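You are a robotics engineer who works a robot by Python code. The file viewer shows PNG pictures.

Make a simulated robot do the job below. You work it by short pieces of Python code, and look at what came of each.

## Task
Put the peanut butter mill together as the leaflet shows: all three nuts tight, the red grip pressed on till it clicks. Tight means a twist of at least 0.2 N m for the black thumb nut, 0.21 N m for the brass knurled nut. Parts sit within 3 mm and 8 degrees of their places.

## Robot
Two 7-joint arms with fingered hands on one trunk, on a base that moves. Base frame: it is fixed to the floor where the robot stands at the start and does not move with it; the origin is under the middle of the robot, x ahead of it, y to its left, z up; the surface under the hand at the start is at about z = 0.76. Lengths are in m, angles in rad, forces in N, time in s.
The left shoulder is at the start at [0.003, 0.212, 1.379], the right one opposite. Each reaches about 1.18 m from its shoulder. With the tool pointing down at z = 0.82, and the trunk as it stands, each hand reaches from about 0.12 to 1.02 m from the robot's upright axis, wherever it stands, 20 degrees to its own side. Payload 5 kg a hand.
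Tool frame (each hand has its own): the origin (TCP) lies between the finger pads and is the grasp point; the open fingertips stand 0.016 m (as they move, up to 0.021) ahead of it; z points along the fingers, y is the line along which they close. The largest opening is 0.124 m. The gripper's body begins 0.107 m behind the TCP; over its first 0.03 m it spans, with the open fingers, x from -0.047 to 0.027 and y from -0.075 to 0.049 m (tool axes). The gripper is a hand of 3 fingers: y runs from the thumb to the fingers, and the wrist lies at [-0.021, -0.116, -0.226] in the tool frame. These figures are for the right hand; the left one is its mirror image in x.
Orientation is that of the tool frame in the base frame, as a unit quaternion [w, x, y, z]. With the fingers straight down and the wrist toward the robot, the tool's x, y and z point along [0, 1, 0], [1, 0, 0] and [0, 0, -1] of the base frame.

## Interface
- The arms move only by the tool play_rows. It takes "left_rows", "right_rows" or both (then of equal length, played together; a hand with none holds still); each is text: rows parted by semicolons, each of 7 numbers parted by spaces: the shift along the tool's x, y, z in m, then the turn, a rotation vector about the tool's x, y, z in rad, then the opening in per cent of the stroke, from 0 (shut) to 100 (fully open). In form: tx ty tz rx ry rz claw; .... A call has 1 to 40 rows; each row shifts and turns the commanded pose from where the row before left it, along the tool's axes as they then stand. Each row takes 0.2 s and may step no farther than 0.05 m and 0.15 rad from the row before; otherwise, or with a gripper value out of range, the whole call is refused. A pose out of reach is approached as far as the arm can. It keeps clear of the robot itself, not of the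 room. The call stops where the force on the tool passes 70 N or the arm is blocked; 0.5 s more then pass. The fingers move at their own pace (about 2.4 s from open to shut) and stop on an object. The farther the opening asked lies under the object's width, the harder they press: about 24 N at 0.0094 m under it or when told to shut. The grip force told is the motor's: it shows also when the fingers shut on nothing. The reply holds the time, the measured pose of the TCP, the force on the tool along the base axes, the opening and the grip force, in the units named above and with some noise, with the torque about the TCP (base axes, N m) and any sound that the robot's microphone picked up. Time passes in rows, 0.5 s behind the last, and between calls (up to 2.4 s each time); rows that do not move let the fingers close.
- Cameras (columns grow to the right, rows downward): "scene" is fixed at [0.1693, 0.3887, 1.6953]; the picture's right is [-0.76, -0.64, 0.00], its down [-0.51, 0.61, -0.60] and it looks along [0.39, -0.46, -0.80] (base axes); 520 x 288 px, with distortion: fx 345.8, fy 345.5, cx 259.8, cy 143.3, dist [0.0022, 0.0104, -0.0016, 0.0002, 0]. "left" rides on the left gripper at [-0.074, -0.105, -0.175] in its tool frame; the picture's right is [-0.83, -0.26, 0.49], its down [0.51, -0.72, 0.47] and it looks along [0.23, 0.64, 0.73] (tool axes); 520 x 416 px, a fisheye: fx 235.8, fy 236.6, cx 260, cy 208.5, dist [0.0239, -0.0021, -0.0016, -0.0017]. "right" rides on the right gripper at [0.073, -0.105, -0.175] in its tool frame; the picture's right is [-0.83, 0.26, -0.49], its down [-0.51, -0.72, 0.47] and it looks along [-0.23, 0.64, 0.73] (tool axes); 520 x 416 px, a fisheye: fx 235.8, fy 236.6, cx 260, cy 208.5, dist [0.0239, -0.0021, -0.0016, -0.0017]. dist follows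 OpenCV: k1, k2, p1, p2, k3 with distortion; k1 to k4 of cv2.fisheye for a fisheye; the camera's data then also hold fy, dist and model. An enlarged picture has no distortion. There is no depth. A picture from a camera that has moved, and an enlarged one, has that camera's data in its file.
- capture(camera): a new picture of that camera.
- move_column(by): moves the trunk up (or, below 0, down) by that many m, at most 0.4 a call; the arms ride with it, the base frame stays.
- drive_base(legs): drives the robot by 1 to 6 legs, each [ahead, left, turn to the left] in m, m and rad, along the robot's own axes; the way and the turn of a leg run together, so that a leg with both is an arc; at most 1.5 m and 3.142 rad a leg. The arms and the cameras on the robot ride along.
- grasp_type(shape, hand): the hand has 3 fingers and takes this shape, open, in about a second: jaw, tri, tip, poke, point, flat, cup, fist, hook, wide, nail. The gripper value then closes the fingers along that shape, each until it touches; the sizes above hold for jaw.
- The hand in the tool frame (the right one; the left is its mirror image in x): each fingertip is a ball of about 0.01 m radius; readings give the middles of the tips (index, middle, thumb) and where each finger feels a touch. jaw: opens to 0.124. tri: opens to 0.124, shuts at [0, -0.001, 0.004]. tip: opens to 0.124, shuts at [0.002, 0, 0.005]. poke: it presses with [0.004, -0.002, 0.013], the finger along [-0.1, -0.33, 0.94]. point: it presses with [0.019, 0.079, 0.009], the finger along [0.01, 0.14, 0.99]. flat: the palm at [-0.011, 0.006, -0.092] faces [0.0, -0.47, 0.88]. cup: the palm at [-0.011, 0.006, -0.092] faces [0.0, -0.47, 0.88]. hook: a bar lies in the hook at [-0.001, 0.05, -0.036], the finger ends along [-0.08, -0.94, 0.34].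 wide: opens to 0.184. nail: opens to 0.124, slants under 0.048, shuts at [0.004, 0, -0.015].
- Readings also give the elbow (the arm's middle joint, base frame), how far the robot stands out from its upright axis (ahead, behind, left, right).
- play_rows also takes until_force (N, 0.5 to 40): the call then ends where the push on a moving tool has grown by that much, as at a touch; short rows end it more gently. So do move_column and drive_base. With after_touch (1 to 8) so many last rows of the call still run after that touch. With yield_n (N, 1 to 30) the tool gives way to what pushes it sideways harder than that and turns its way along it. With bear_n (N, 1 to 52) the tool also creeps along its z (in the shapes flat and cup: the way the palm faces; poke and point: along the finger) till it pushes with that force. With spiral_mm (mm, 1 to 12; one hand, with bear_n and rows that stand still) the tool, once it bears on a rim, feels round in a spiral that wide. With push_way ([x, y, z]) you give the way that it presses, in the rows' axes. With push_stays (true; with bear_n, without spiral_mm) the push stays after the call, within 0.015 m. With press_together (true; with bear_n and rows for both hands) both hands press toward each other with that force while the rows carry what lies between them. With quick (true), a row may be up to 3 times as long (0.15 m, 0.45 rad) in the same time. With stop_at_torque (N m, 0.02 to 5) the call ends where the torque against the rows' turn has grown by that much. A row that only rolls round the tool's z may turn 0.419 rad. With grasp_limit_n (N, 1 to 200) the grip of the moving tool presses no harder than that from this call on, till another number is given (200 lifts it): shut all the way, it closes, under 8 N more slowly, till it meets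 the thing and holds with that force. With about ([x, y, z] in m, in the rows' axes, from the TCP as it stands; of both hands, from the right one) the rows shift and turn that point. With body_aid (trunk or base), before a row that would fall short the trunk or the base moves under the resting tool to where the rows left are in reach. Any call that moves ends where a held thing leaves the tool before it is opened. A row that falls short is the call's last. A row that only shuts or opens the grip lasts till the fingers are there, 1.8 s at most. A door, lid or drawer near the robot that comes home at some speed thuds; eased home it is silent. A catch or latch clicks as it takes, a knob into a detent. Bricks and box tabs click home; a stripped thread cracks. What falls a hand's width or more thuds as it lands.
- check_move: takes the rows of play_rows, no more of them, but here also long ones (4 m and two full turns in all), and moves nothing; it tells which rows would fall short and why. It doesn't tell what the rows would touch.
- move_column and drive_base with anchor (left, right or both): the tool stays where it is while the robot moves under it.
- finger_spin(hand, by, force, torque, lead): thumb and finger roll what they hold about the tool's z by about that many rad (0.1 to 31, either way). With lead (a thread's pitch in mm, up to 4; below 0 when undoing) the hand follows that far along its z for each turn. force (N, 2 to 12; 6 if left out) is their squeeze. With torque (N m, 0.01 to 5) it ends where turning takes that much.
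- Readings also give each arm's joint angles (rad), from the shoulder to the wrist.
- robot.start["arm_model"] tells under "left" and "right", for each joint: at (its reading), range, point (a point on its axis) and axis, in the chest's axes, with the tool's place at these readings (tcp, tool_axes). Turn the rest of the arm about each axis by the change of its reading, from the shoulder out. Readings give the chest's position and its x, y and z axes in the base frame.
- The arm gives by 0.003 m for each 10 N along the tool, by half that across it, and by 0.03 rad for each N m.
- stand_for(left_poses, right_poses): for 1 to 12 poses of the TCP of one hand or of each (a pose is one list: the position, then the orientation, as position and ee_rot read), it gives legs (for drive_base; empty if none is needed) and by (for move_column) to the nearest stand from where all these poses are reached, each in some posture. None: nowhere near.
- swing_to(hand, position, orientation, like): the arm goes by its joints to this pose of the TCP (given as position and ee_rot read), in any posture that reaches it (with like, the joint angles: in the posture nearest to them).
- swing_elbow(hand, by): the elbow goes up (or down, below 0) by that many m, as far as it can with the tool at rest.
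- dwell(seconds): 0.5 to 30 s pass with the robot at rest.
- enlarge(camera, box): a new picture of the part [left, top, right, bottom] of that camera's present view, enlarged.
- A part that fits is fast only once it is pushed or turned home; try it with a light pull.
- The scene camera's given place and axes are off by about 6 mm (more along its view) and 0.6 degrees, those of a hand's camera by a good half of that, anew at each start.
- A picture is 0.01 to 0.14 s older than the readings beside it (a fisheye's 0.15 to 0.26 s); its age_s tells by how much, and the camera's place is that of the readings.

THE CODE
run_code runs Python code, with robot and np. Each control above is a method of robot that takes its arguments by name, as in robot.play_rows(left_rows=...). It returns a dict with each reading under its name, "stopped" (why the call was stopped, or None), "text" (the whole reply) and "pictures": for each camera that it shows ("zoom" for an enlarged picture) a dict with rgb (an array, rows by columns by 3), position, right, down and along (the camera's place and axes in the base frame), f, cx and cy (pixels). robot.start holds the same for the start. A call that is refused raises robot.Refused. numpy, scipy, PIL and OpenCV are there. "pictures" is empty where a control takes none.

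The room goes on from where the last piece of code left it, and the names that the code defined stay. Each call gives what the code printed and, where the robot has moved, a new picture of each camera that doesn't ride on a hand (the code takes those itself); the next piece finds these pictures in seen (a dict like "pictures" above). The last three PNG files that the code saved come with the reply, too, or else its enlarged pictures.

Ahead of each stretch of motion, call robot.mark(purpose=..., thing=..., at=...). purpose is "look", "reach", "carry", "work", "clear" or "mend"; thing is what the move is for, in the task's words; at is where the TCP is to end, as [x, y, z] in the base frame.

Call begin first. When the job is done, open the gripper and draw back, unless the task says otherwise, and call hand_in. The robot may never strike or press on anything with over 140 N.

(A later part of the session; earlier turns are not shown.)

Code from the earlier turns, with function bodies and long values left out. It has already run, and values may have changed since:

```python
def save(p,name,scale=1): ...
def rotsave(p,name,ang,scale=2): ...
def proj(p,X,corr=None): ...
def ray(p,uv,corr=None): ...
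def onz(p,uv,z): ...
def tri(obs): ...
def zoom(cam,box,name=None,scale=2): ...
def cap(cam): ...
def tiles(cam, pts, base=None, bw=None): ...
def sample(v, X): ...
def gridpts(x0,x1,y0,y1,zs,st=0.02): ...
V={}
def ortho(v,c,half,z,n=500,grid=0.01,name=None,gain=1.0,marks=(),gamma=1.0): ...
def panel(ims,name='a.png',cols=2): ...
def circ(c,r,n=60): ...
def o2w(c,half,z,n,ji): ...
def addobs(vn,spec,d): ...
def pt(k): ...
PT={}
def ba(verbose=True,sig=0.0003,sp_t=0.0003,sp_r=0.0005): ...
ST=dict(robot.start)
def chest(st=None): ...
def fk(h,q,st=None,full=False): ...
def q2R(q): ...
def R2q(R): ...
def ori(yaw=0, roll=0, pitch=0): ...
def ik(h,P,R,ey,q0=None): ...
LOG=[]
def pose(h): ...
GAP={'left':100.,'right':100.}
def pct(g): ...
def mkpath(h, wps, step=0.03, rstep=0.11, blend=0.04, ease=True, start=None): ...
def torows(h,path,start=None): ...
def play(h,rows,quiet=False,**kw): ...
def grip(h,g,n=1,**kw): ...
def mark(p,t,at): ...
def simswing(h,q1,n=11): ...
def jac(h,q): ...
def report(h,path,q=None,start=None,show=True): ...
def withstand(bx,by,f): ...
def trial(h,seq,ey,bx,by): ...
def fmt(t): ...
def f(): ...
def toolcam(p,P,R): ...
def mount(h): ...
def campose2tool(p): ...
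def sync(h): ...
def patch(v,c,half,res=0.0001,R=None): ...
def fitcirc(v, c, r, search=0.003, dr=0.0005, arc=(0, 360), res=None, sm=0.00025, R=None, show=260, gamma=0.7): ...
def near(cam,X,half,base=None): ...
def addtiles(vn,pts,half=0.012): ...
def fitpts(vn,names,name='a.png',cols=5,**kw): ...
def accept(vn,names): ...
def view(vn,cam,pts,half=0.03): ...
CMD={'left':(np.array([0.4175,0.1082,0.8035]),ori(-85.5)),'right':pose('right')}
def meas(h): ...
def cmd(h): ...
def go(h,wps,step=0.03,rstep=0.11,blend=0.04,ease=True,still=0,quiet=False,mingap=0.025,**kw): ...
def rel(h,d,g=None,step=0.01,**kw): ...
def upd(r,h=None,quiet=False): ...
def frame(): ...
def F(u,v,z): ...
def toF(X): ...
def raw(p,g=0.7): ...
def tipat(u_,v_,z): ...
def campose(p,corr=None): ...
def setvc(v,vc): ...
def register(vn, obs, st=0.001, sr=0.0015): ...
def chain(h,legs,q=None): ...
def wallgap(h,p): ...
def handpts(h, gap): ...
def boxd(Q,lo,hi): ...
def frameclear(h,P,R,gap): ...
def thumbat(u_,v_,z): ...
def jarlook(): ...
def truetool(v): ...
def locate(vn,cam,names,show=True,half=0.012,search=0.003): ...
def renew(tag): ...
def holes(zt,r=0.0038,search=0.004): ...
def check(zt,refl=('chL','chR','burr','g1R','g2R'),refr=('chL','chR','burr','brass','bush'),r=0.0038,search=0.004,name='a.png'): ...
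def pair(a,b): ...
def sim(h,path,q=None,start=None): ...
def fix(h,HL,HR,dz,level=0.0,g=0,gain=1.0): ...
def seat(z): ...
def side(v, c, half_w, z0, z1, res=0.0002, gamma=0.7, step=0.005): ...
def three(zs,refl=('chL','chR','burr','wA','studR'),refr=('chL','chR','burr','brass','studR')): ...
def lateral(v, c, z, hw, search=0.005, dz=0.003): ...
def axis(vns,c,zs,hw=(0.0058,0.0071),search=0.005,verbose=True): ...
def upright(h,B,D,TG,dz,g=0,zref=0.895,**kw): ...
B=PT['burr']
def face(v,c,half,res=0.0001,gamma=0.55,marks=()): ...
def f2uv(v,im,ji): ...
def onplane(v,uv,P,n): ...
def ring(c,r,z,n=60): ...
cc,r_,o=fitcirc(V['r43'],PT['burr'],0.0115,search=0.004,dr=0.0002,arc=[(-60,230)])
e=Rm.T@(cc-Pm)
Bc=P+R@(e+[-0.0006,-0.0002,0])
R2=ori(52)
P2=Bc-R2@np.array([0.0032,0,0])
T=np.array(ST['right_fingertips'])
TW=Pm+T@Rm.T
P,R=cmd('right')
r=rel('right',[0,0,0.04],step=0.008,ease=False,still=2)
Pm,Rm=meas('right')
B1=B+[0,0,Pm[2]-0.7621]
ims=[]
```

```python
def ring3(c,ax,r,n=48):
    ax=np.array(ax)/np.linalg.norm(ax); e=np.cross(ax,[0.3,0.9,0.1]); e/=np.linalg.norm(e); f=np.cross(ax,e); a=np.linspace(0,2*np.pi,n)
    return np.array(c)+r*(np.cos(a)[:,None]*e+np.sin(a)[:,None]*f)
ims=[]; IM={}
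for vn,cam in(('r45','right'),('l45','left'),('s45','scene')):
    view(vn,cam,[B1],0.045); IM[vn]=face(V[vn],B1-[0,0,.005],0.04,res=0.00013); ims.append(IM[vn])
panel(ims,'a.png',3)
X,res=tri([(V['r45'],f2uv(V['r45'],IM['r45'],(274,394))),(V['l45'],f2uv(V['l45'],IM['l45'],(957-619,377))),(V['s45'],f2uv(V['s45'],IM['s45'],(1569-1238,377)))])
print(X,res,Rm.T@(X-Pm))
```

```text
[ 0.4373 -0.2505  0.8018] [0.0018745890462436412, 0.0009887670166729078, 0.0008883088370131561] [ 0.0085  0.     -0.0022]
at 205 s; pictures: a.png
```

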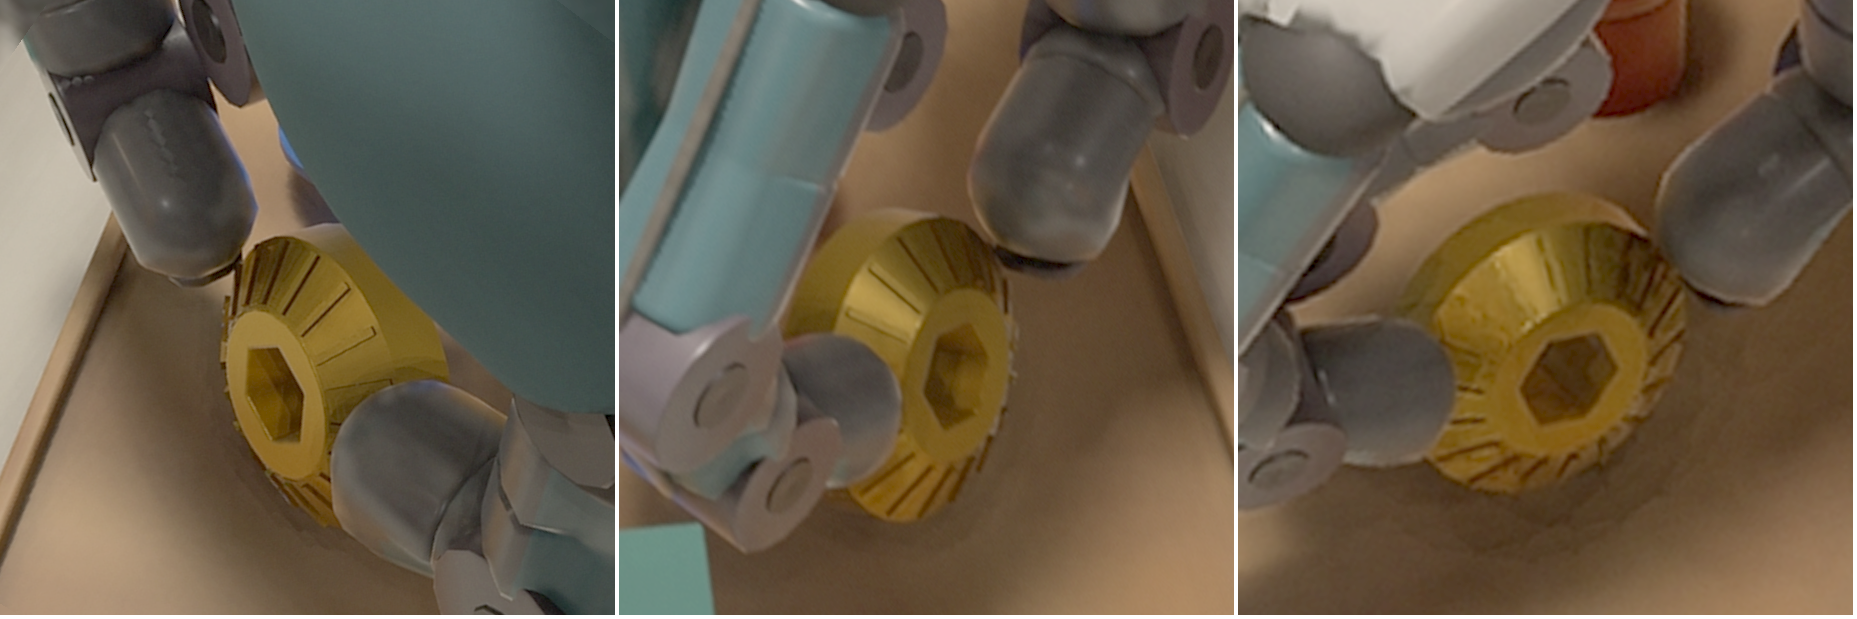

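```python
print(type(LOG),len(LOG),type(LOG[0]))
for e in LOG:
    r=e if isinstance(e,dict) else [x for x in e if isinstance(x,dict)][0]
    for h in('left','right'):
        if r.get(h+'_touch'):
            T=r.get(h+'_fingertips'); 
            print(r['t'],h[0],r.get(h+'_shape'),'z',r[h+'_position'][2],'gap',r[h+'_finger_gap'],'g',r[h+'_grasp_force'],'Fz',r[h+'_contact_force'][2],[None if c is None else ((np.array(c)-np.array(t))*1000).round(1).tolist() for c,t in zip(r[h+'_touch'],T)] if T else r[h+'_touch'])
```

```text
<class 'list'> 106 <class 'dict'>
17.8 l jaw z 0.8016 gap 0.0433 g 8.2 Fz 0.7 [[2.3, -6.4, 0.1], [-4.5, -7.5, 0.2], [-0.4, 7.4, 0.1]]
19.0 l jaw z 0.8342 gap 0.0417 g 7.9 Fz -0.9 [[1.9, -6.7, 1.0], [-3.1, -7.0, 0.7], [-0.9, 7.6, -0.4]]
20.2 l jaw z 0.8337 gap 0.0416 g 8.7 Fz -1.5 [[0.9, -6.5, 1.9], [-3.0, -7.3, 0.2], [-1.0, 7.0, 0.9]]
24.3 l jaw z 0.8232 gap 0.0427 g 7.5 Fz -1.3 [[1.1, -8.4, -0.6], [-2.4, -7.0, 1.2], [-1.3, 8.0, 0.0]]
26.1 l jaw z 0.8035 gap 0.0432 g 8.0 Fz 1.5 [[1.1, -6.5, 0.8], [-2.5, -6.5, 0.7], [-1.0, 8.2, 1.3]]
28.0 l jaw z 0.8051 gap 0.0418 g 7.6 Fz -0.1 [[0.7, -7.9, -0.4], [-2.8, -7.0, 0.9], [-0.5, 7.1, -0.2]]
32.8 l jaw z 0.7818 gap 0.0754 g 0.1 Fz 0.5 [None, None, [-5.8, -6.2, 12.0]]
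34.1 l jaw z 0.7822 gap 0.0605 g 5.7 Fz 2.1 [[-0.7, -2.7, 9.1], None, [0.9, 6.1, 4.2]]
35.2 l jaw z 0.7892 gap 0.0541 g 6.0 Fz 0.2 [[3.8, -6.3, 1.8], [-2.5, -6.4, 5.1], [1.8, 6.6, 1.3]]
36.2 l jaw z 0.8006 gap 0.0395 g 5.5 Fz 0.7 [None, [1.7, -8.3, 0.6], [4.3, 7.5, 1.5]]
40.5 l jaw z 0.7822 gap 0.0718 g 0.0 Fz 0.4 [None, [-5.1, -1.8, 11.7], None]
41.4 l jaw z 0.7821 gap 0.0613 g 2.5 Fz 1.1 [[1.4, -7.5, 0.6], [-0.7, -5.3, 6.2], [1.4, 8.5, 1.9]]
42.5 l jaw z 0.7899 gap 0.0598 g 2.3 Fz -0.1 [[2.8, -6.9, 0.9], [-4.4, -6.9, 1.6], [1.1, 8.9, 2.3]]
43.5 l jaw z 0.7899 gap 0.0598 g 1.8 Fz -0.1 [[2.8, -8.3, 0.9], [-4.8, -7.5, 1.6], [1.2, 8.7, 2.0]]
47.0 l jaw z 0.7997 gap 0.0598 g 2.3 Fz -0.7 [[2.8, -8.5, 0.8], [-3.8, -5.8, 1.9], [1.2, 8.6, 2.6]]
48.7 l jaw z 0.7942 gap 0.0597 g 2.2 Fz 0.9 [[2.0, -7.4, 2.8], [-4.3, -7.9, 0.9], [0.7, 9.0, 2.6]]
59.2 l poke z 0.7955 gap 0.0001 g 0.1 Fz 1.1 [[7.5, 2.5, 7.9], None, None]
87.2 l jaw z 0.8011 gap 0.0525 g 4.7 Fz 0.7 [[2.3, -8.0, 0.2], [-1.7, -8.5, 0.9], [1.3, 8.8, -0.2]]
92.2 l jaw z 0.9238 gap 0.0506 g 5.4 Fz -0.7 [[1.7, -8.2, 0.4], [-3.0, -6.7, 0.6], [0.5, 8.2, -0.2]]
93.1 l jaw z 0.9183 gap 0.0506 g 5.0 Fz -1.0 [[1.8, -8.1, 1.0], [-2.4, -7.6, 0.6], [0.2, 8.8, -0.7]]
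94.9 l jaw z 0.8849 gap 0.0505 g 5.7 Fz -0.2 [[0.9, -6.6, 2.2], [-2.3, -7.6, 1.3], [0.6, 8.4, -0.2]]
105.4 l jaw z 0.7826 gap 0.0204 g 0.1 Fz -0.3 [None, None, [-5.3, -4.3, 13.4]]
107.1 l jaw z 0.7828 gap 0.0028 g 2.8 Fz 0.4 [[2.8, -7.6, 0.0], [-2.1, -8.5, -0.8], [-2.3, 7.4, 3.1]]
108.2 l jaw z 0.7951 gap 0.0028 g 3.2 Fz -0.7 [[3.0, -6.9, 2.7], [-2.0, -8.1, 1.5], [-1.2, 7.1, 3.7]]
109.6 l jaw z 0.7848 gap 0.0028 g 2.6 Fz 0.3 [[3.3, -6.6, 0.7], [-3.7, -8.2, 1.5], [-2.5, 6.9, 3.4]]
114.9 l jaw z 0.7824 gap 0.0606 g 0.0 Fz -0.1 [[-4.8, 3.5, 11.0], None, None]
116.0 l jaw z 0.7828 gap 0.052 g 4.3 Fz 0.2 [[-1.3, -4.2, 4.2], [-2.2, -8.8, 0.2], [-0.1, 9.5, -0.4]]
121.0 l jaw z 0.9199 gap 0.052 g 3.7 Fz -0.2 [[1.5, -8.1, -0.4], [-2.0, -8.6, 0.1], [1.0, 8.9, -0.9]]
121.9 l jaw z 0.916 gap 0.052 g 3.9 Fz -1.2 [[2.1, -7.6, 0.1], [-1.9, -7.9, 0.4], [0.5, 9.5, -0.7]]
124.2 l jaw z 0.8849 gap 0.052 g 3.5 Fz 1.3 [[0.7, -5.4, 2.2], [-1.4, -7.5, -0.2], [1.1, 9.1, 0.1]]
130.9 l jaw z 0.7815 gap 0.0715 g 0.1 Fz 0.1 [[-5.3, 4.0, 10.7], None, None]
131.6 l jaw z 0.7818 gap 0.0605 g 0.0 Fz 1.2 [[-5.3, 1.6, 10.2], None, [-4.7, -5.9, 12.8]]
132.7 l jaw z 0.7808 gap 0.0503 g 7.2 Fz 0.5 [[0.9, -5.0, 1.7], [-2.6, -7.9, -0.2], [0.5, 9.1, 0.4]]
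137.1 l jaw z 0.9275 gap 0.0504 g 7.1 Fz -2.0 [[2.3, -6.6, 1.0], [-2.1, -7.6, 0.3], [1.3, 8.6, 1.7]]
138.0 l jaw z 0.9233 gap 0.0504 g 6.9 Fz -2.8 [[0.9, -6.8, -0.2], [-1.3, -6.9, -0.2], [0.2, 8.5, 1.3]]
140.3 l jaw z 0.8876 gap 0.0503 g 6.9 Fz -1.0 [[2.1, -7.2, 0.2], [-0.9, -7.0, 0.6], [1.2, 8.7, 1.5]]
150.4 l jaw z 0.7825 gap 0.0604 g 0.0 Fz 0.1 [None, [-5.2, -1.1, 11.0], None]
152.2 l jaw z 0.7824 gap 0.0524 g 4.1 Fz -0.4 [[1.5, -6.8, 0.4], [-2.0, -7.5, 0.1], [1.2, 9.1, 0.8]]
157.1 l jaw z 0.9192 gap 0.0515 g 3.4 Fz -0.4 [[3.3, -6.7, -1.0], [-2.0, -7.9, -0.7], [1.2, 9.2, 1.1]]
157.9 l jaw z 0.9169 gap 0.0515 g 3.8 Fz -0.9 [[3.0, -6.8, -0.7], [-2.9, -7.6, 0.2], [0.8, 9.0, 1.1]]
171.2 l tip z 0.8782 gap 0.0058 g 8.1 Fz 0.3 [[0.2, -7.2, -0.4], None, [-0.4, 7.1, 0.4]]
175.8 l tip z 1.0067 gap 0.0049 g 7.7 Fz -0.9 [[0.4, -6.8, 0.4], None, [0.2, 7.4, 0.7]]
176.9 l tip z 1.0011 gap 0.0049 g 7.8 Fz -1.0 [[0.1, -6.8, -0.1], None, [-0.6, 8.4, 0.4]]
179.0 l tip z 0.986 gap 0.0034 g 7.8 Fz -1.9 [[1.5, -3.6, -0.1], None, [-1.0, 4.9, 0.4]]
201.1 r nail z 0.7622 gap 0.0481 g 0.0 Fz 1.2 [[4.3, -4.2, 10.8], None, None]
202.8 r nail z 0.7621 gap 0.0338 g 5.1 Fz 4.3 [[2.4, -6.0, 4.3], None, [-1.7, 8.0, 4.8]]
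204.6 r nail z 0.7995 gap 0.0309 g 4.7 Fz -1.3 [[-5.4, -6.2, 8.4], None, [-6.9, 7.0, 11.9]]
at 205 s; pictures: none, as the robot has not moved
```

```python
mark('mend','brass burr',[0.451,-0.268,0.77])
P,R=cmd('right')
E=P+R@np.array([0.007,-0.005,0.0112])
wps=[(E,None,None)]
for a in (36,50,64,72):
    a=np.radians(a); wps.append((E+R@np.array([-0.0297*np.sin(a)+0.0106,0,0.0277-0.0297*np.cos(a)]),None,None))
print([w[0].round(4) for w in wps])
r=go('right',wps,step=0.004,blend=0.003,ease=False,still=1)
Pm,Rm=meas('right'); B2=np.array([0.445,-0.263,0.7807])
ims=[]
for vn,cam in(('r45','right'),('l45','left'),('s45','scene')):
    view(vn,cam,[B2],0.045); ims.append(face(V[vn],B2-[0,0,.005],0.04,res=0.00013,marks=[ring(B2,0.0115,0.7807)]))
panel(ims,'a.png',3)
```

```text
[array([ 0.4337, -0.254 ,  0.7901]), array([ 0.4391, -0.2582,  0.7864]), array([ 0.4433, -0.2615,  0.7815]), array([ 0.4464, -0.2639,  0.7754]), array([ 0.4476, -0.2649,  0.7716])]
t=207.0 right [ 0.4485 -0.2655  0.7694] rot [ 0.2  0.2 51.9] F [0.3, -0.4, -0.6] T [0.04, -0.01, 0.01] gap 0.0311 grip 4.8 elb [-0.043 -0.404  0.961] wall 0.125
   stopped: None {'right_touch': [[-0.0022, 0.0194, -0.0062], None, [-0.0029, -0.0211, -0.0064]]}
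   meas-cmd mm [ 0.9 -0.6 -2.2] deg [ 0.07  0.22 -0.07]
at 207 s; pictures: scene, a.png
```

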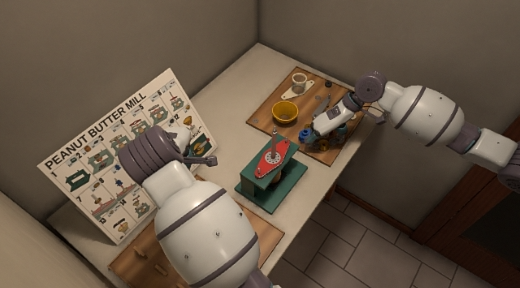

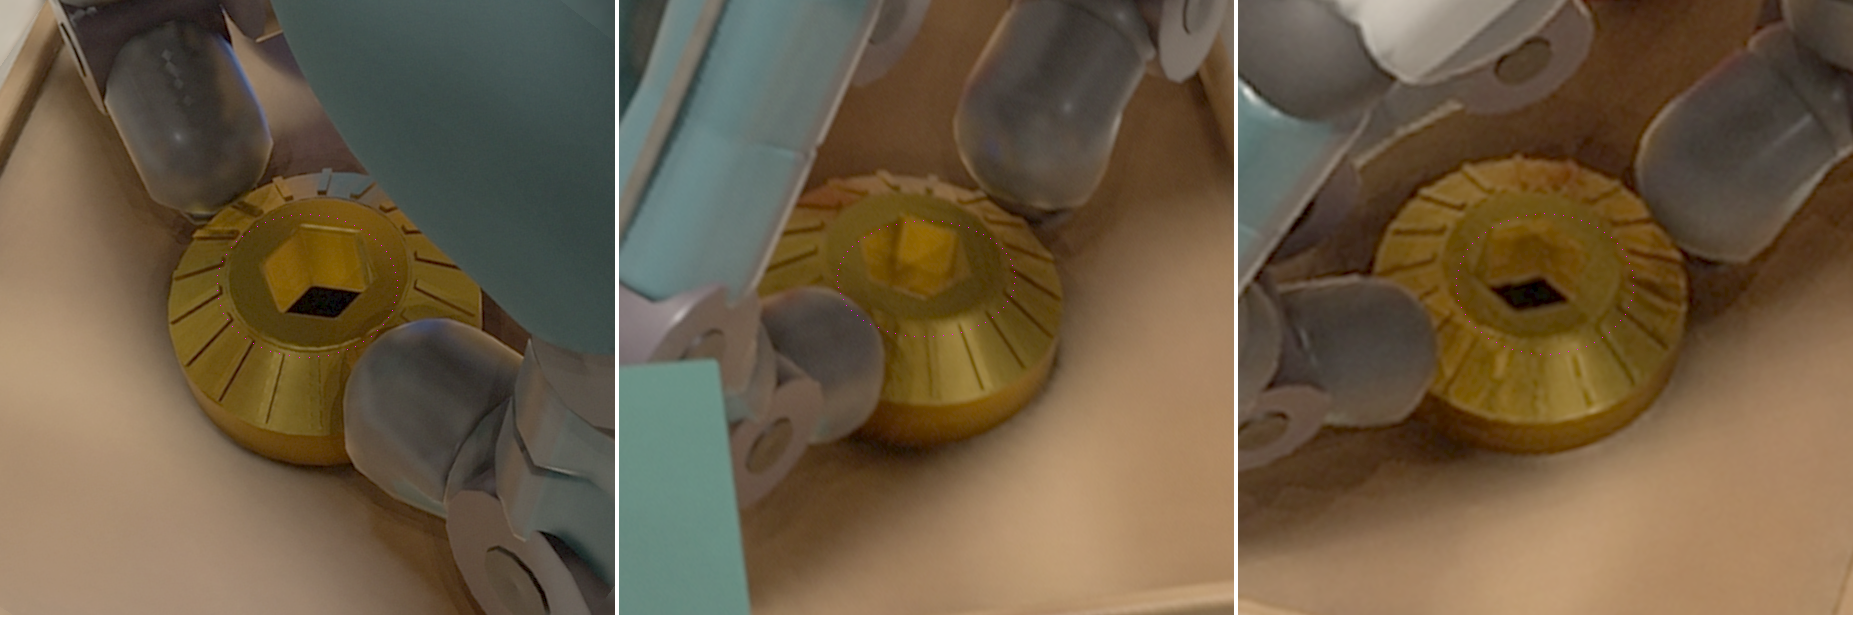

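```python
r=go('right',[(cmd('right')[0]-[0,0,0.002],None,None)],ease=False,quiet=True)
r=grip('right',38,1,quiet=True)
r=go('right',[([0.4455,-0.2635,0.80],ori(54),None),([0.444,-0.262,0.845],ori(60),None)],step=0.025,blend=0.01,quiet=True)
r=robot.grasp_type(shape='jaw',hand='right'); upd(r,'right'); GAP['right']=100
Pm,Rm=meas('right'); ims=[]
for vn,cam in(('r46','right'),('l46','left'),('s46','scene')):
    view(vn,cam,[B2,PT['auger']],0.03); cc,r_,o=fitcirc(V[vn],B2,0.0116,search=0.005,dr=0.0002,show=400); ims.append(o); print(vn,cc,(Rm.T@(cc-Pm)*1000).round(1))
ims.append(ortho(V['r46'],(0.46,-0.262),0.075,0.772,n=400,grid=0.02,gamma=.7))
panel(ims,'a.png',4); print(ST['right_fingertips'])
```

```text
t=211.5 right [ 0.4453 -0.2599  0.8427] rot [ 0.1 -0.1 60. ] F [0.0, -0.4, 0.0] T [-0.04, 0.01, -0.02] gap 0.1163 grip 0.1 elb [-0.024 -0.425  0.976] wall 0.103
r46 [ 0.447  -0.2644  0.7807] [-3.8 -3.2 62. ]
l46 [ 0.4483 -0.2649  0.7807] [-5.2 -2.9 62. ]
s46 [ 0.4486 -0.2636  0.7807] [-4.7 -1.6 62. ]
[[0.0091, 0.0712, 0.0041], [-0.0157, 0.063, 0.0042], [0.0005, -0.0722, 0.0015]]
at 212 s; pictures: scene, a.png
```

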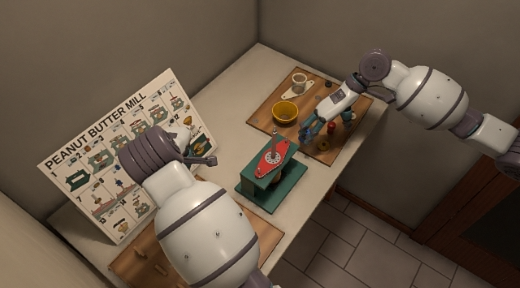

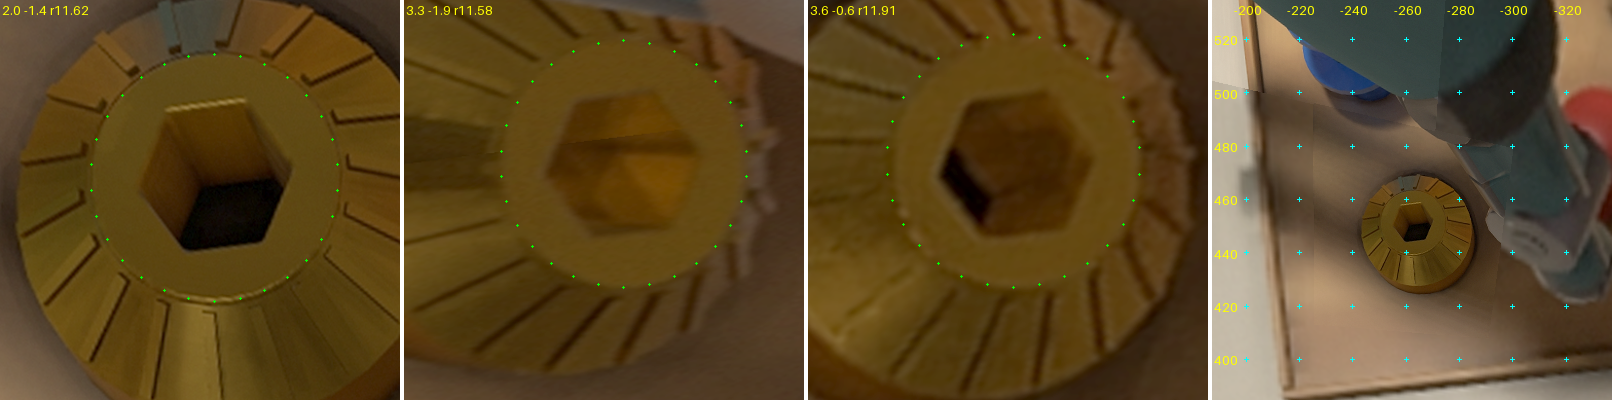

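```python
PT['burr']=np.array([0.448,-0.2645,0.7807]); B=PT['burr']
P,R=cmd('right'); Pm,Rm=meas('right'); P1=Pm+R@np.array([-0.0011,-0.0042,0])+[-0.0005,0,0]; print(P1)
mark('reach','brass burr',[P1[0],P1[1],0.782])
r=go('right',[([P1[0],P1[1],0.835],None,37)],step=0.002,ease=False,still=1,quiet=True); print(ST['right_finger_gap'])
r=go('right',[([P1[0],P1[1],0.792],None,37)],step=0.012,still=1)
Pm,Rm=meas('right'); print(ST['right_fingertips'])
view('r47','right',[B],0.045); cc,r_,o=fitcirc(V['r47'],B,0.0116,search=0.004,dr=0.0002,show=400,arc=(-60,220)); print(cc,(Rm.T@(cc-Pm)*1000).round(1),(Rm.T@(B-Pm)*1000).round(1))
view('s47','scene',[B],0.06); view('l47','left',[B],0.06)
panel([o]+[face(V[k],B,0.06,res=0.00025) for k in('r47','l47','s47')],'a.png',4)
```

```text
[ 0.4437 -0.2641  0.8427]
0.0478
t=215.3 right [ 0.4453 -0.2628  0.7891] rot [ 0.2  0.  60. ] F [-0.9, -0.3, 0.4] T [0.02, -0.02, -0.02] gap 0.0459 grip 0.0 elb [-0.034 -0.417  0.97 ] wall 0.111
   meas-cmd mm [ 1.6  1.3 -2.9] deg [ 0.14  0.08 -0.02]
[[0.0087, 0.0331, 0.0049], [-0.016, 0.0328, 0.0051], [-0.0006, -0.0342, 0.0046]]
[ 0.4519 -0.2637  0.7807] [-6.2  2.5  8.4] [-3.2 -0.1  8.4]
at 215 s; pictures: scene, a.png
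```

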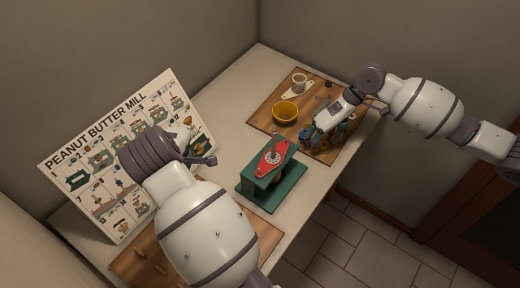

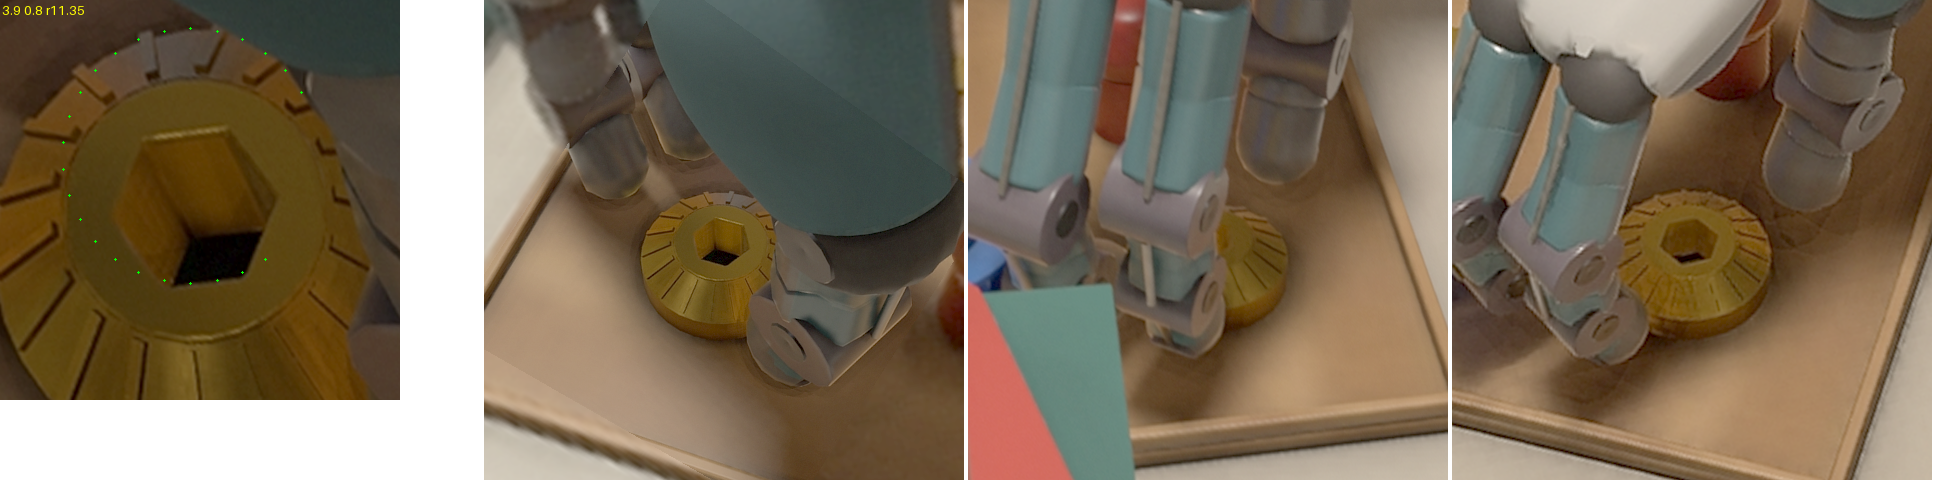

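```python
CMD['right']=(Pm.copy(),R); P1=Pm+R@np.array([0.0005,-0.0012,0])
r=go('right',[([P1[0],P1[1],0.786],None,None),([P1[0],P1[1],0.775],None,None)],step=0.002,blend=0,ease=False,until_force=2.5)
r=grip('right',0,1,grasp_limit_n=4,bear_n=2)
def tch(h):
    if not ST.get(h+'_touch'): print('no touch'); return
    print('tips',ST[h+'_fingertips'],'rel',[None if c is None else ((np.array(c)-np.array(t))*1000).round(1).tolist() for c,t in zip(ST[h+'_touch'],ST[h+'_fingertips'])])
tch('right')
```

```text
t=217.1 right [ 0.4435 -0.2646  0.7826] rot [ 0.2  0.  60. ] F [1.3, 0.2, 1.7] T [0.01, 0.01, -0.01] gap 0.0459 grip 0.0 elb [-0.034 -0.417  0.971] wall 0.111
   stopped: stopped in row 7 (right hand): the force on the tool changed by as much as was asked; the commanded pose now lies on the row's line, as far along as the tool got {'right_touch': [None, None, [0.0047, -0.0389, 0.0155]]}
   meas-cmd mm [-0.8 -1.   0. ] deg [ 0.14  0.08 -0.02]
t=218.7 right [ 0.4435 -0.2644  0.7827] rot [ 0.2 -0.2 60. ] F [-0.7, 0.6, 2.5] T [0.0, 0.01, 0.0] gap 0.0315 grip 3.9 elb [-0.034 -0.417  0.971] wall 0.111
   stopped: None {'right_touch': [[0.006, 0.0171, 0.0088], [-0.0111, 0.019, 0.0089], [-0.0012, -0.0195, 0.0084]]}
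tips [[0.0092, 0.0251, 0.005], [-0.0161, 0.0254, 0.0045], [-0.0003, -0.0268, 0.0038]] rel [[-3.2, -8.0, 3.8], [5.0, -6.4, 4.4], [-0.9, 7.3, 4.6]]
at 219 s; pictures: scene
```

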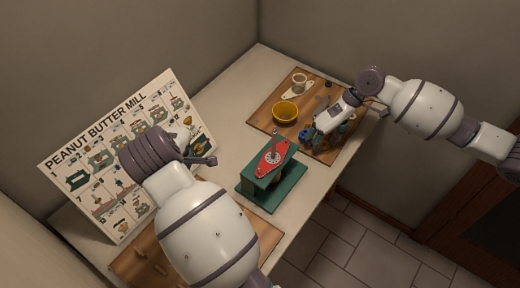

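```python
r=grip('right',0,3,bear_n=8); tch('right')
Pm,Rm=meas('right'); CMD['right']=(np.array([P1[0],P1[1],Pm[2]-0.002]),R)
mark('carry','brass burr',[0.4996,-0.0574,0.94])
r=rel('right',[0,0,0.010],step=0.004,ease=False,still=3); tch('right')
```

```text
t=219.5 right [ 0.4434 -0.2643  0.7823] rot [ 0.1 -0.1 60. ] F [-0.6, -1.2, 9.5] T [-0.11, 0.08, 0.0] gap 0.0315 grip 4.6 elb [-0.034 -0.417  0.971] wall 0.111
   stopped: None {'right_mean force': [-0.26, -0.33, 6.09], 'right_touch': [[0.0063, 0.0179, 0.0083], [-0.0109, 0.0187, 0.0082], [0.0029, -0.0246, 0.0117]]}
tips [[0.0092, 0.0251, 0.005], [-0.0161, 0.0254, 0.0045], [-0.0003, -0.0268, 0.0038]] rel [[-2.9, -7.2, 3.3], [5.2, -6.7, 3.7], [3.2, 2.2, 7.9]]
t=220.8 right [ 0.4449 -0.264   0.7884] rot [ 0.1 -0.1 60. ] F [0.6, 0.6, -1.2] T [0.02, 0.01, 0.0] gap 0.0236 grip 4.0 elb [-0.033 -0.417  0.969] wall 0.111
   stopped: stopped in row 5 (right hand): the held thing left the tool; the commanded pose is now the measured one {'right_mean force': [-0.09, -0.06, 0.28], 'right_touch': [None, [-0.0109, 0.0176, 0.0152], [-0.0003, -0.0148, 0.0123]]}
   meas-cmd mm [0. 0. 0.] deg [0. 0. 0.]
tips [[0.0088, 0.0185, 0.0046], [-0.016, 0.0221, 0.0054], [0.0014, -0.0205, 0.0028]] rel [None, [5.1, -4.5, 9.8], [-1.7, 5.7, 9.5]]
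at 221 s; pictures: scene
```

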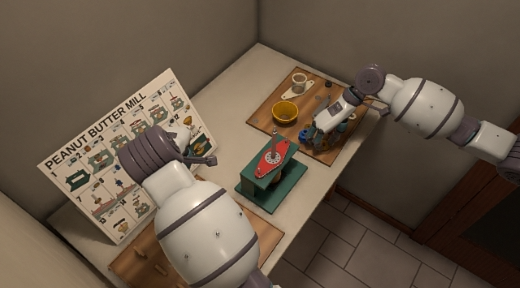

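```python
mark('mend','brass burr',[0.447,-0.266,0.767])
r=go('right',[([0.4445,-0.2640,0.80],None,30),([0.4445,-0.2640,0.842],None,40)],step=0.02,quiet=True)
r=robot.grasp_type(shape='nail',hand='right'); upd(r,'right'); GAP['right']=100
Pm,Rm=meas('right'); ims=[]; cs=[]
for vn,cam in(('r48','right'),('l48','left'),('s48','scene')):
    view(vn,cam,[B,PT['auger']],0.03); cc,r_,o=fitcirc(V[vn],B,0.0116,search=0.004,dr=0.0002,show=400); ims.append(o); cs.append(cc); print(vn,cc,(Rm.T@(cc-Pm)*1000).round(1))
panel(ims,'a.png',4); print(ST['right_fingertips'])
```

```text
t=223.2 right [ 0.4438 -0.2644  0.8414] rot [ 0.1 -0.1 60. ] F [0.2, 0.6, 0.2] T [-0.01, -0.01, -0.04] gap 0.1113 grip 0.0 elb [-0.026 -0.431  0.981] wall 0.096
r48 [ 0.4462 -0.2654  0.7807] [-2.6  0.3 60.7]
l48 [ 0.4482 -0.2651  0.7807] [-4.2  1.4 60.7]
s48 [ 0.448  -0.2645  0.7807] [-3.8  1.9 60.7]
[[0.0, 0.0708, 0.0023], [-0.0131, -0.0048, -0.0531], [0.0007, -0.0708, 0.0028]]
at 223 s; pictures: scene, a.png
```

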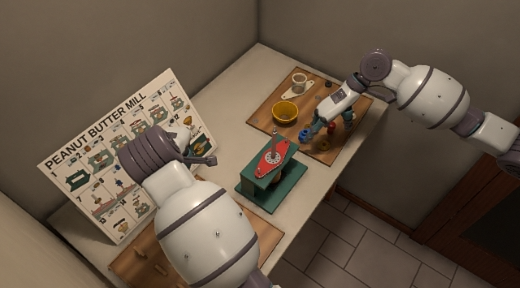

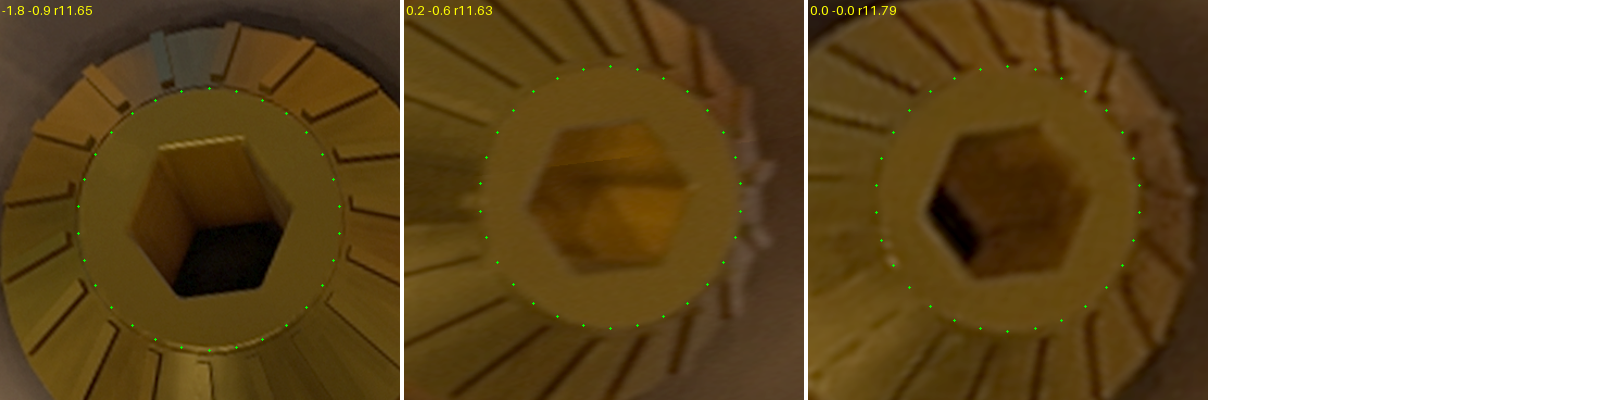

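```python
B=PT['burr']=np.array([0.448,-0.2648,0.7807]); R=ori(60); R3=ori(62,6)
CMD['right']=(Pm.copy(),R); P1=Pm+R@np.array([0.0013,0.0017,0])
r=go('right',[([P1[0],P1[1],0.832],R3,38)],step=0.003,ease=False,still=2,quiet=True); print(ST['right_finger_gap'])
r=go('right',[([P1[0],P1[1],0.778],None,38)],step=0.012,quiet=True)
r=go('right',[([P1[0],P1[1],0.7665],None,38)],step=0.003,ease=False,still=2,until_force=3); tch('right')
Pm,Rm=meas('right'); ims=[]
for vn,cam in(('r49','right'),('s49','scene')):
    view(vn,cam,[B],0.04); cc,r_,o=fitcirc(V[vn],B,0.0116,search=0.0025,dr=0.0002,show=400,arc=(-60,220)); ims.append(o); print(vn,cc,(ori(62).T@(cc-Pm)*1000).round(1))
ims+=[face(V[k],B,0.05,res=0.00025) for k in('r49','s49')]
panel(ims,'a.png',4)
```

```text
0.0521
t=228.3 right [ 0.4445 -0.2602  0.7671] rot [ 5.4  3.3 61.5] F [-0.1, 0.2, 0.2] T [-0.01, 0.02, 0.02] gap 0.0474 grip 0.0 elb [-0.016 -0.413  0.974] wall 0.114
   stopped: None {'right_mean force': [-0.1, 0.04, -0.05]}
   meas-cmd mm [1.  2.1 0.6] deg [-0.09  0.05 -0.4 ]
no touch
r49 [ 0.4481 -0.2643  0.7807] [ -5.1  -1.9 -13.6]
s49 [ 0.4479 -0.2646  0.7807] [ -5.1  -2.3 -13.6]
at 228 s; pictures: scene, a.png
```

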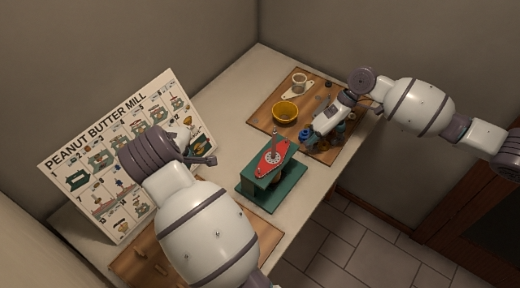

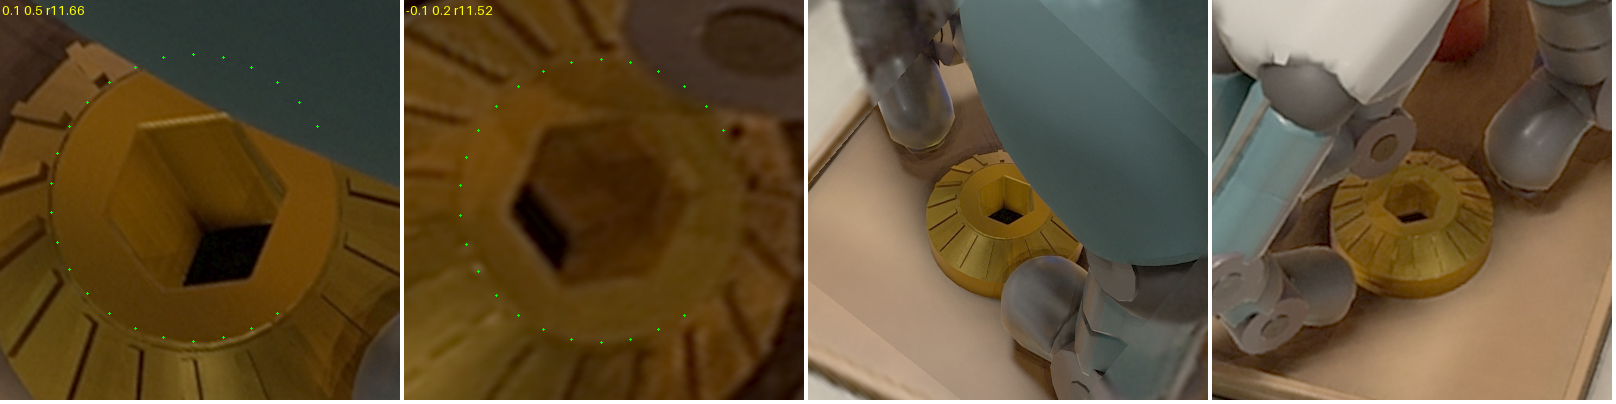

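```python
r=rel('right',ori(62)@np.array([-0.0007,-0.0013,0.0011]),ease=False,quiet=True)
r=grip('right',0,1,grasp_limit_n=6); tch('right')
Pm,Rm=meas('right'); ims=[]
for vn,cam in(('r49','right'),('s49','scene')):
    view(vn,cam,[B],0.04); cc,r_,o=fitcirc(V[vn],B,0.0116,search=0.0025,dr=0.0002,show=400,arc=(30,250)); ims.append(o); print(vn,cc,(ori(62).T@(cc-Pm)*1000).round(1))
ims+=[face(V[k],B,0.04,res=0.0002) for k in('r49','s49')]
panel(ims,'a.png',4)
```

```text
t=230.3 right [ 0.4433 -0.2633  0.7665] rot [ 5.4  3.1 61.4] F [-1.0, -0.2, 1.9] T [0.02, 0.0, -0.03] gap 0.0311 grip 5.6 elb [-0.014 -0.411  0.973] wall 0.116
   stopped: None {'right_mean force': [-0.08, 0.11, 0.26], 'right_touch': [[-0.0031, 0.0192, -0.0066], None, [-0.0016, -0.0212, -0.0059]]}
tips [[0.0042, 0.0249, -0.0136], [-0.0127, -0.0039, -0.0648], [0.0032, -0.0288, -0.0165]] rel [[-7.3, -5.7, 7.0], None, [-4.8, 7.6, 10.6]]
r49 [ 0.4472 -0.2653  0.7807] [ -4.4   0.1 -14.2]
s49 [ 0.4481 -0.2652  0.7807] [ -5.1   0.5 -14.2]
at 230 s; pictures: scene, a.png
```

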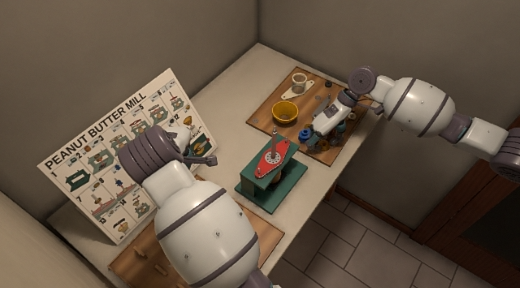

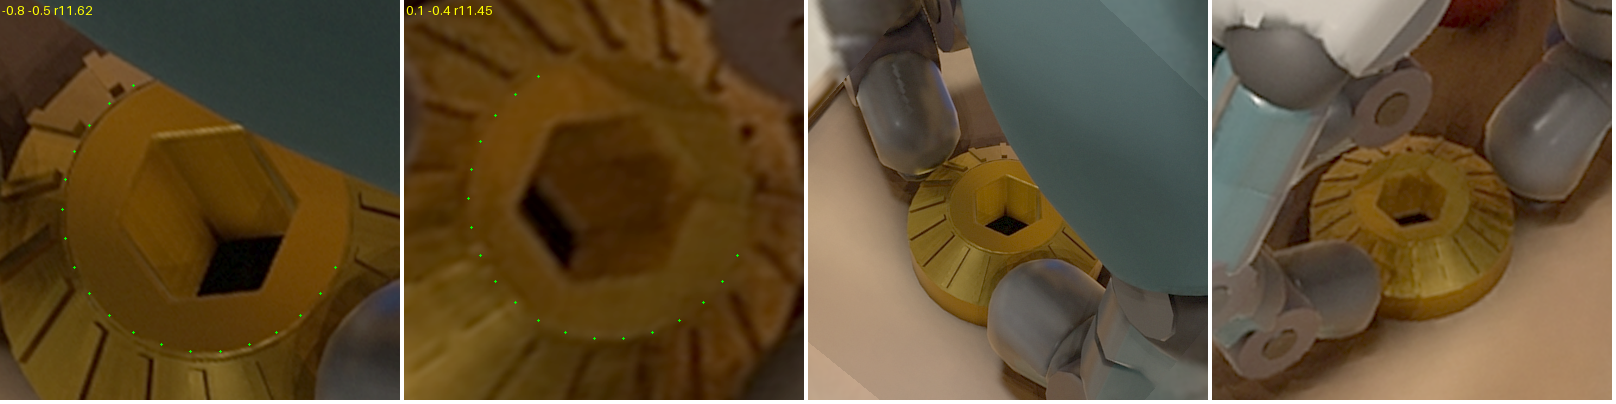

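```python
mark('carry','brass burr',[0.4996,-0.0574,0.89]); Z0=Pm[2]
r=rel('right',[0,0,0.016],step=0.004,ease=False,still=3); tch('right')
Pm,Rm=meas('right'); B1=B+[0,0,Pm[2]-Z0]; ims=[]
for vn,cam in(('r50','right'),('l50','left'),('s50','scene')):
    view(vn,cam,[B1],0.045); ims.append(face(V[vn],B1-[0,0,.005],0.04,res=0.00013,marks=[ring(B1,0.0115,B1[2]),ring(B1,0.0205,B1[2]-0.0147)]))
panel(ims,'a.png',3)
```

```text
t=232.1 right [ 0.4453 -0.2633  0.7812] rot [ 5.4  3.2 61.6] F [0.3, -0.2, -0.5] T [-0.01, 0.04, 0.04] gap 0.0133 grip 0.1 elb [-0.012 -0.413  0.978] wall 0.114
   stopped: stopped in row 7 (right hand): the held thing left the tool; the commanded pose is now the measured one {'right_mean force': [-0.55, 0.35, 0.83]}
   meas-cmd mm [0. 0. 0.] deg [0. 0. 0.]
no touch
at 232 s; pictures: scene, a.png
```

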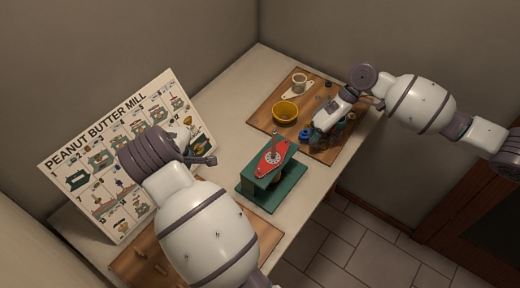

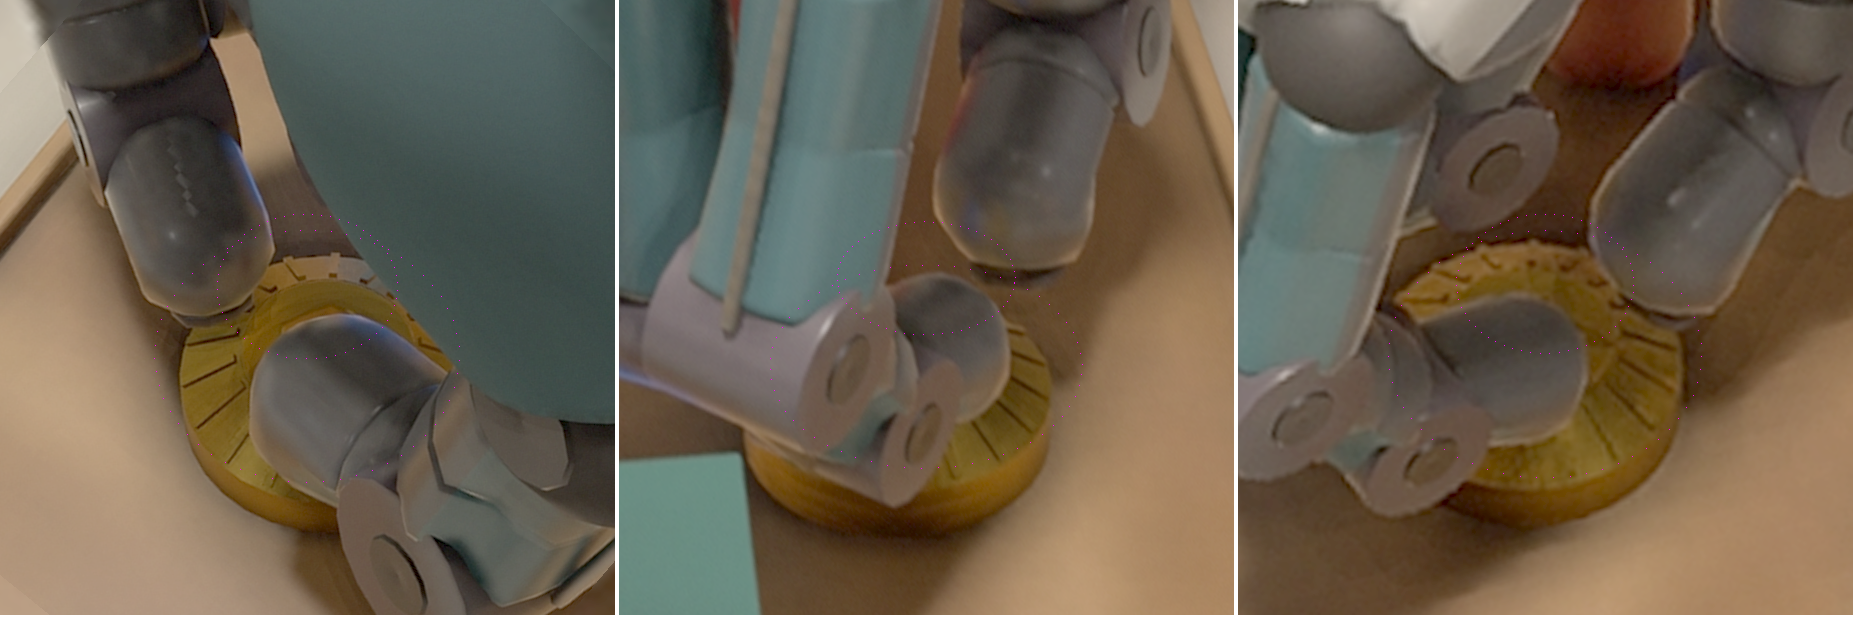

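```python
for e in LOG:
    if 41<e['t']<49 or 18<e['t']<25: print(e['t'],e.get('left_mean force'),e['left_grasp_force'])
mark('mend','brass burr',[0.447,-0.264,0.782])
R=ori(60)
r=go('right',[([0.447,-0.2645,0.842],R,30)],step=0.02,quiet=True)
r=robot.grasp_type(shape='jaw',hand='right'); upd(r,'right'); GAP['right']=100
Pm,Rm=meas('right'); ims=[]; cs=[]; B0=B+[0.003,-0.002,0]
for vn,cam in(('r48','right'),('l48','left'),('s48','scene')):
    view(vn,cam,[B0,PT['auger']],0.03); cc,r_,o=fitcirc(V[vn],B0,0.0116,search=0.004,dr=0.0002,show=400); ims.append(o); cs.append(cc); print(vn,cc,(Rm.T@(cc-Pm)*1000).round(1))
panel(ims,'a.png',4)
```

```text
19.0 None 7.9
20.2 None 8.7
24.3 [-0.32, -0.02, -0.31] 7.5
41.4 [0.18, -0.24, 0.17] 2.5
42.5 [0.25, 0.08, -0.65] 2.3
43.5 [0.19, -0.44, -0.75] 1.8
47.0 [0.03, -0.47, -0.71] 2.3
48.7 None 2.2
t=234.8 right [ 0.4449 -0.2634  0.8415] rot [ 0.  0. 60.] F [0.0, 0.2, -0.8] T [-0.04, 0.03, 0.0] gap 0.1157 grip 0.0 elb [-0.027 -0.431  0.979] wall 0.097
r48 [ 0.4498 -0.2657  0.7807] [-5.4  0.4 60.8]
l48 [ 0.4517 -0.2667  0.7807] [-7.5  0.5 60.8]
s48 [ 0.4515 -0.2661  0.7807] [-7.   0.9 60.8]
at 240 s; pictures: scene, a.png
```

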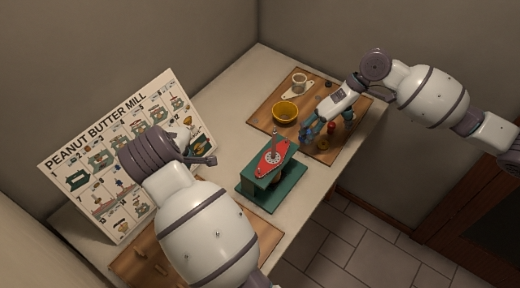

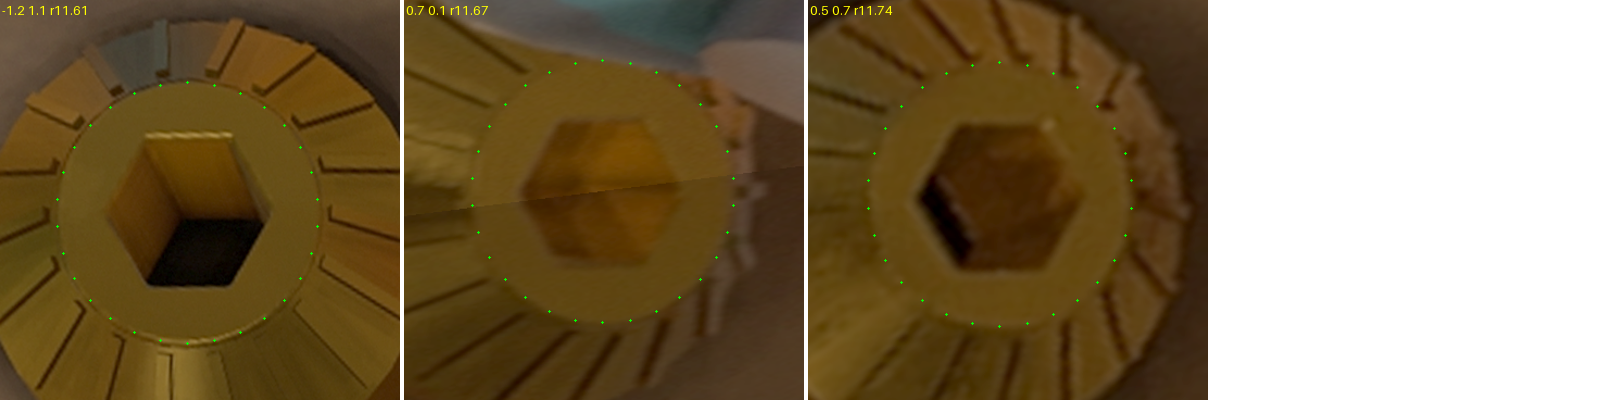

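```python
B=PT['burr']=np.array([0.4513,-0.2663,0.7807])
CMD['right']=(Pm.copy(),R); P1=Pm+R@np.array([-0.0029,-0.0002,0])
r=go('right',[([P1[0],P1[1],0.832],R,32)],step=0.003,ease=False,still=2,quiet=True); print(ST['right_finger_gap'])
r=go('right',[([P1[0],P1[1],0.7915],None,32)],step=0.012,still=1)
Pm,Rm=meas('right'); print(ST['right_fingertips']); ims=[]
for vn,cam in(('r49','right'),('s49','scene')):
    view(vn,cam,[B],0.04); cc,r_,o=fitcirc(V[vn],B,0.0116,search=0.0022,dr=0.0002,show=400,arc=(-30,230)); ims.append(o); print(vn,cc,(R.T@(cc-Pm)*1000).round(1))
ims+=[face(V[k],B,0.05,res=0.00025) for k in('r49','s49')]
panel(ims,'a.png',4)
```

```text
0.046
t=245.3 right [ 0.4487 -0.2659  0.7918] rot [ 0.  0. 60.] F [-0.4, -0.2, 0.8] T [-0.01, -0.01, 0.04] gap 0.0397 grip 0.0 elb [-0.031 -0.42   0.976] wall 0.108
   meas-cmd mm [ 1.4 -0.9  0.3] deg [ 0.    0.   -0.02]
[[0.009, 0.0291, 0.0049], [-0.0152, 0.0287, 0.0048], [-0.0007, -0.0305, 0.004]]
r49 [ 0.4526 -0.2665  0.7807] [-3.6  1.4 11.1]
s49 [ 0.4515 -0.2668  0.7807] [-2.9  0.6 11.1]
at 245 s; pictures: scene, a.png
```

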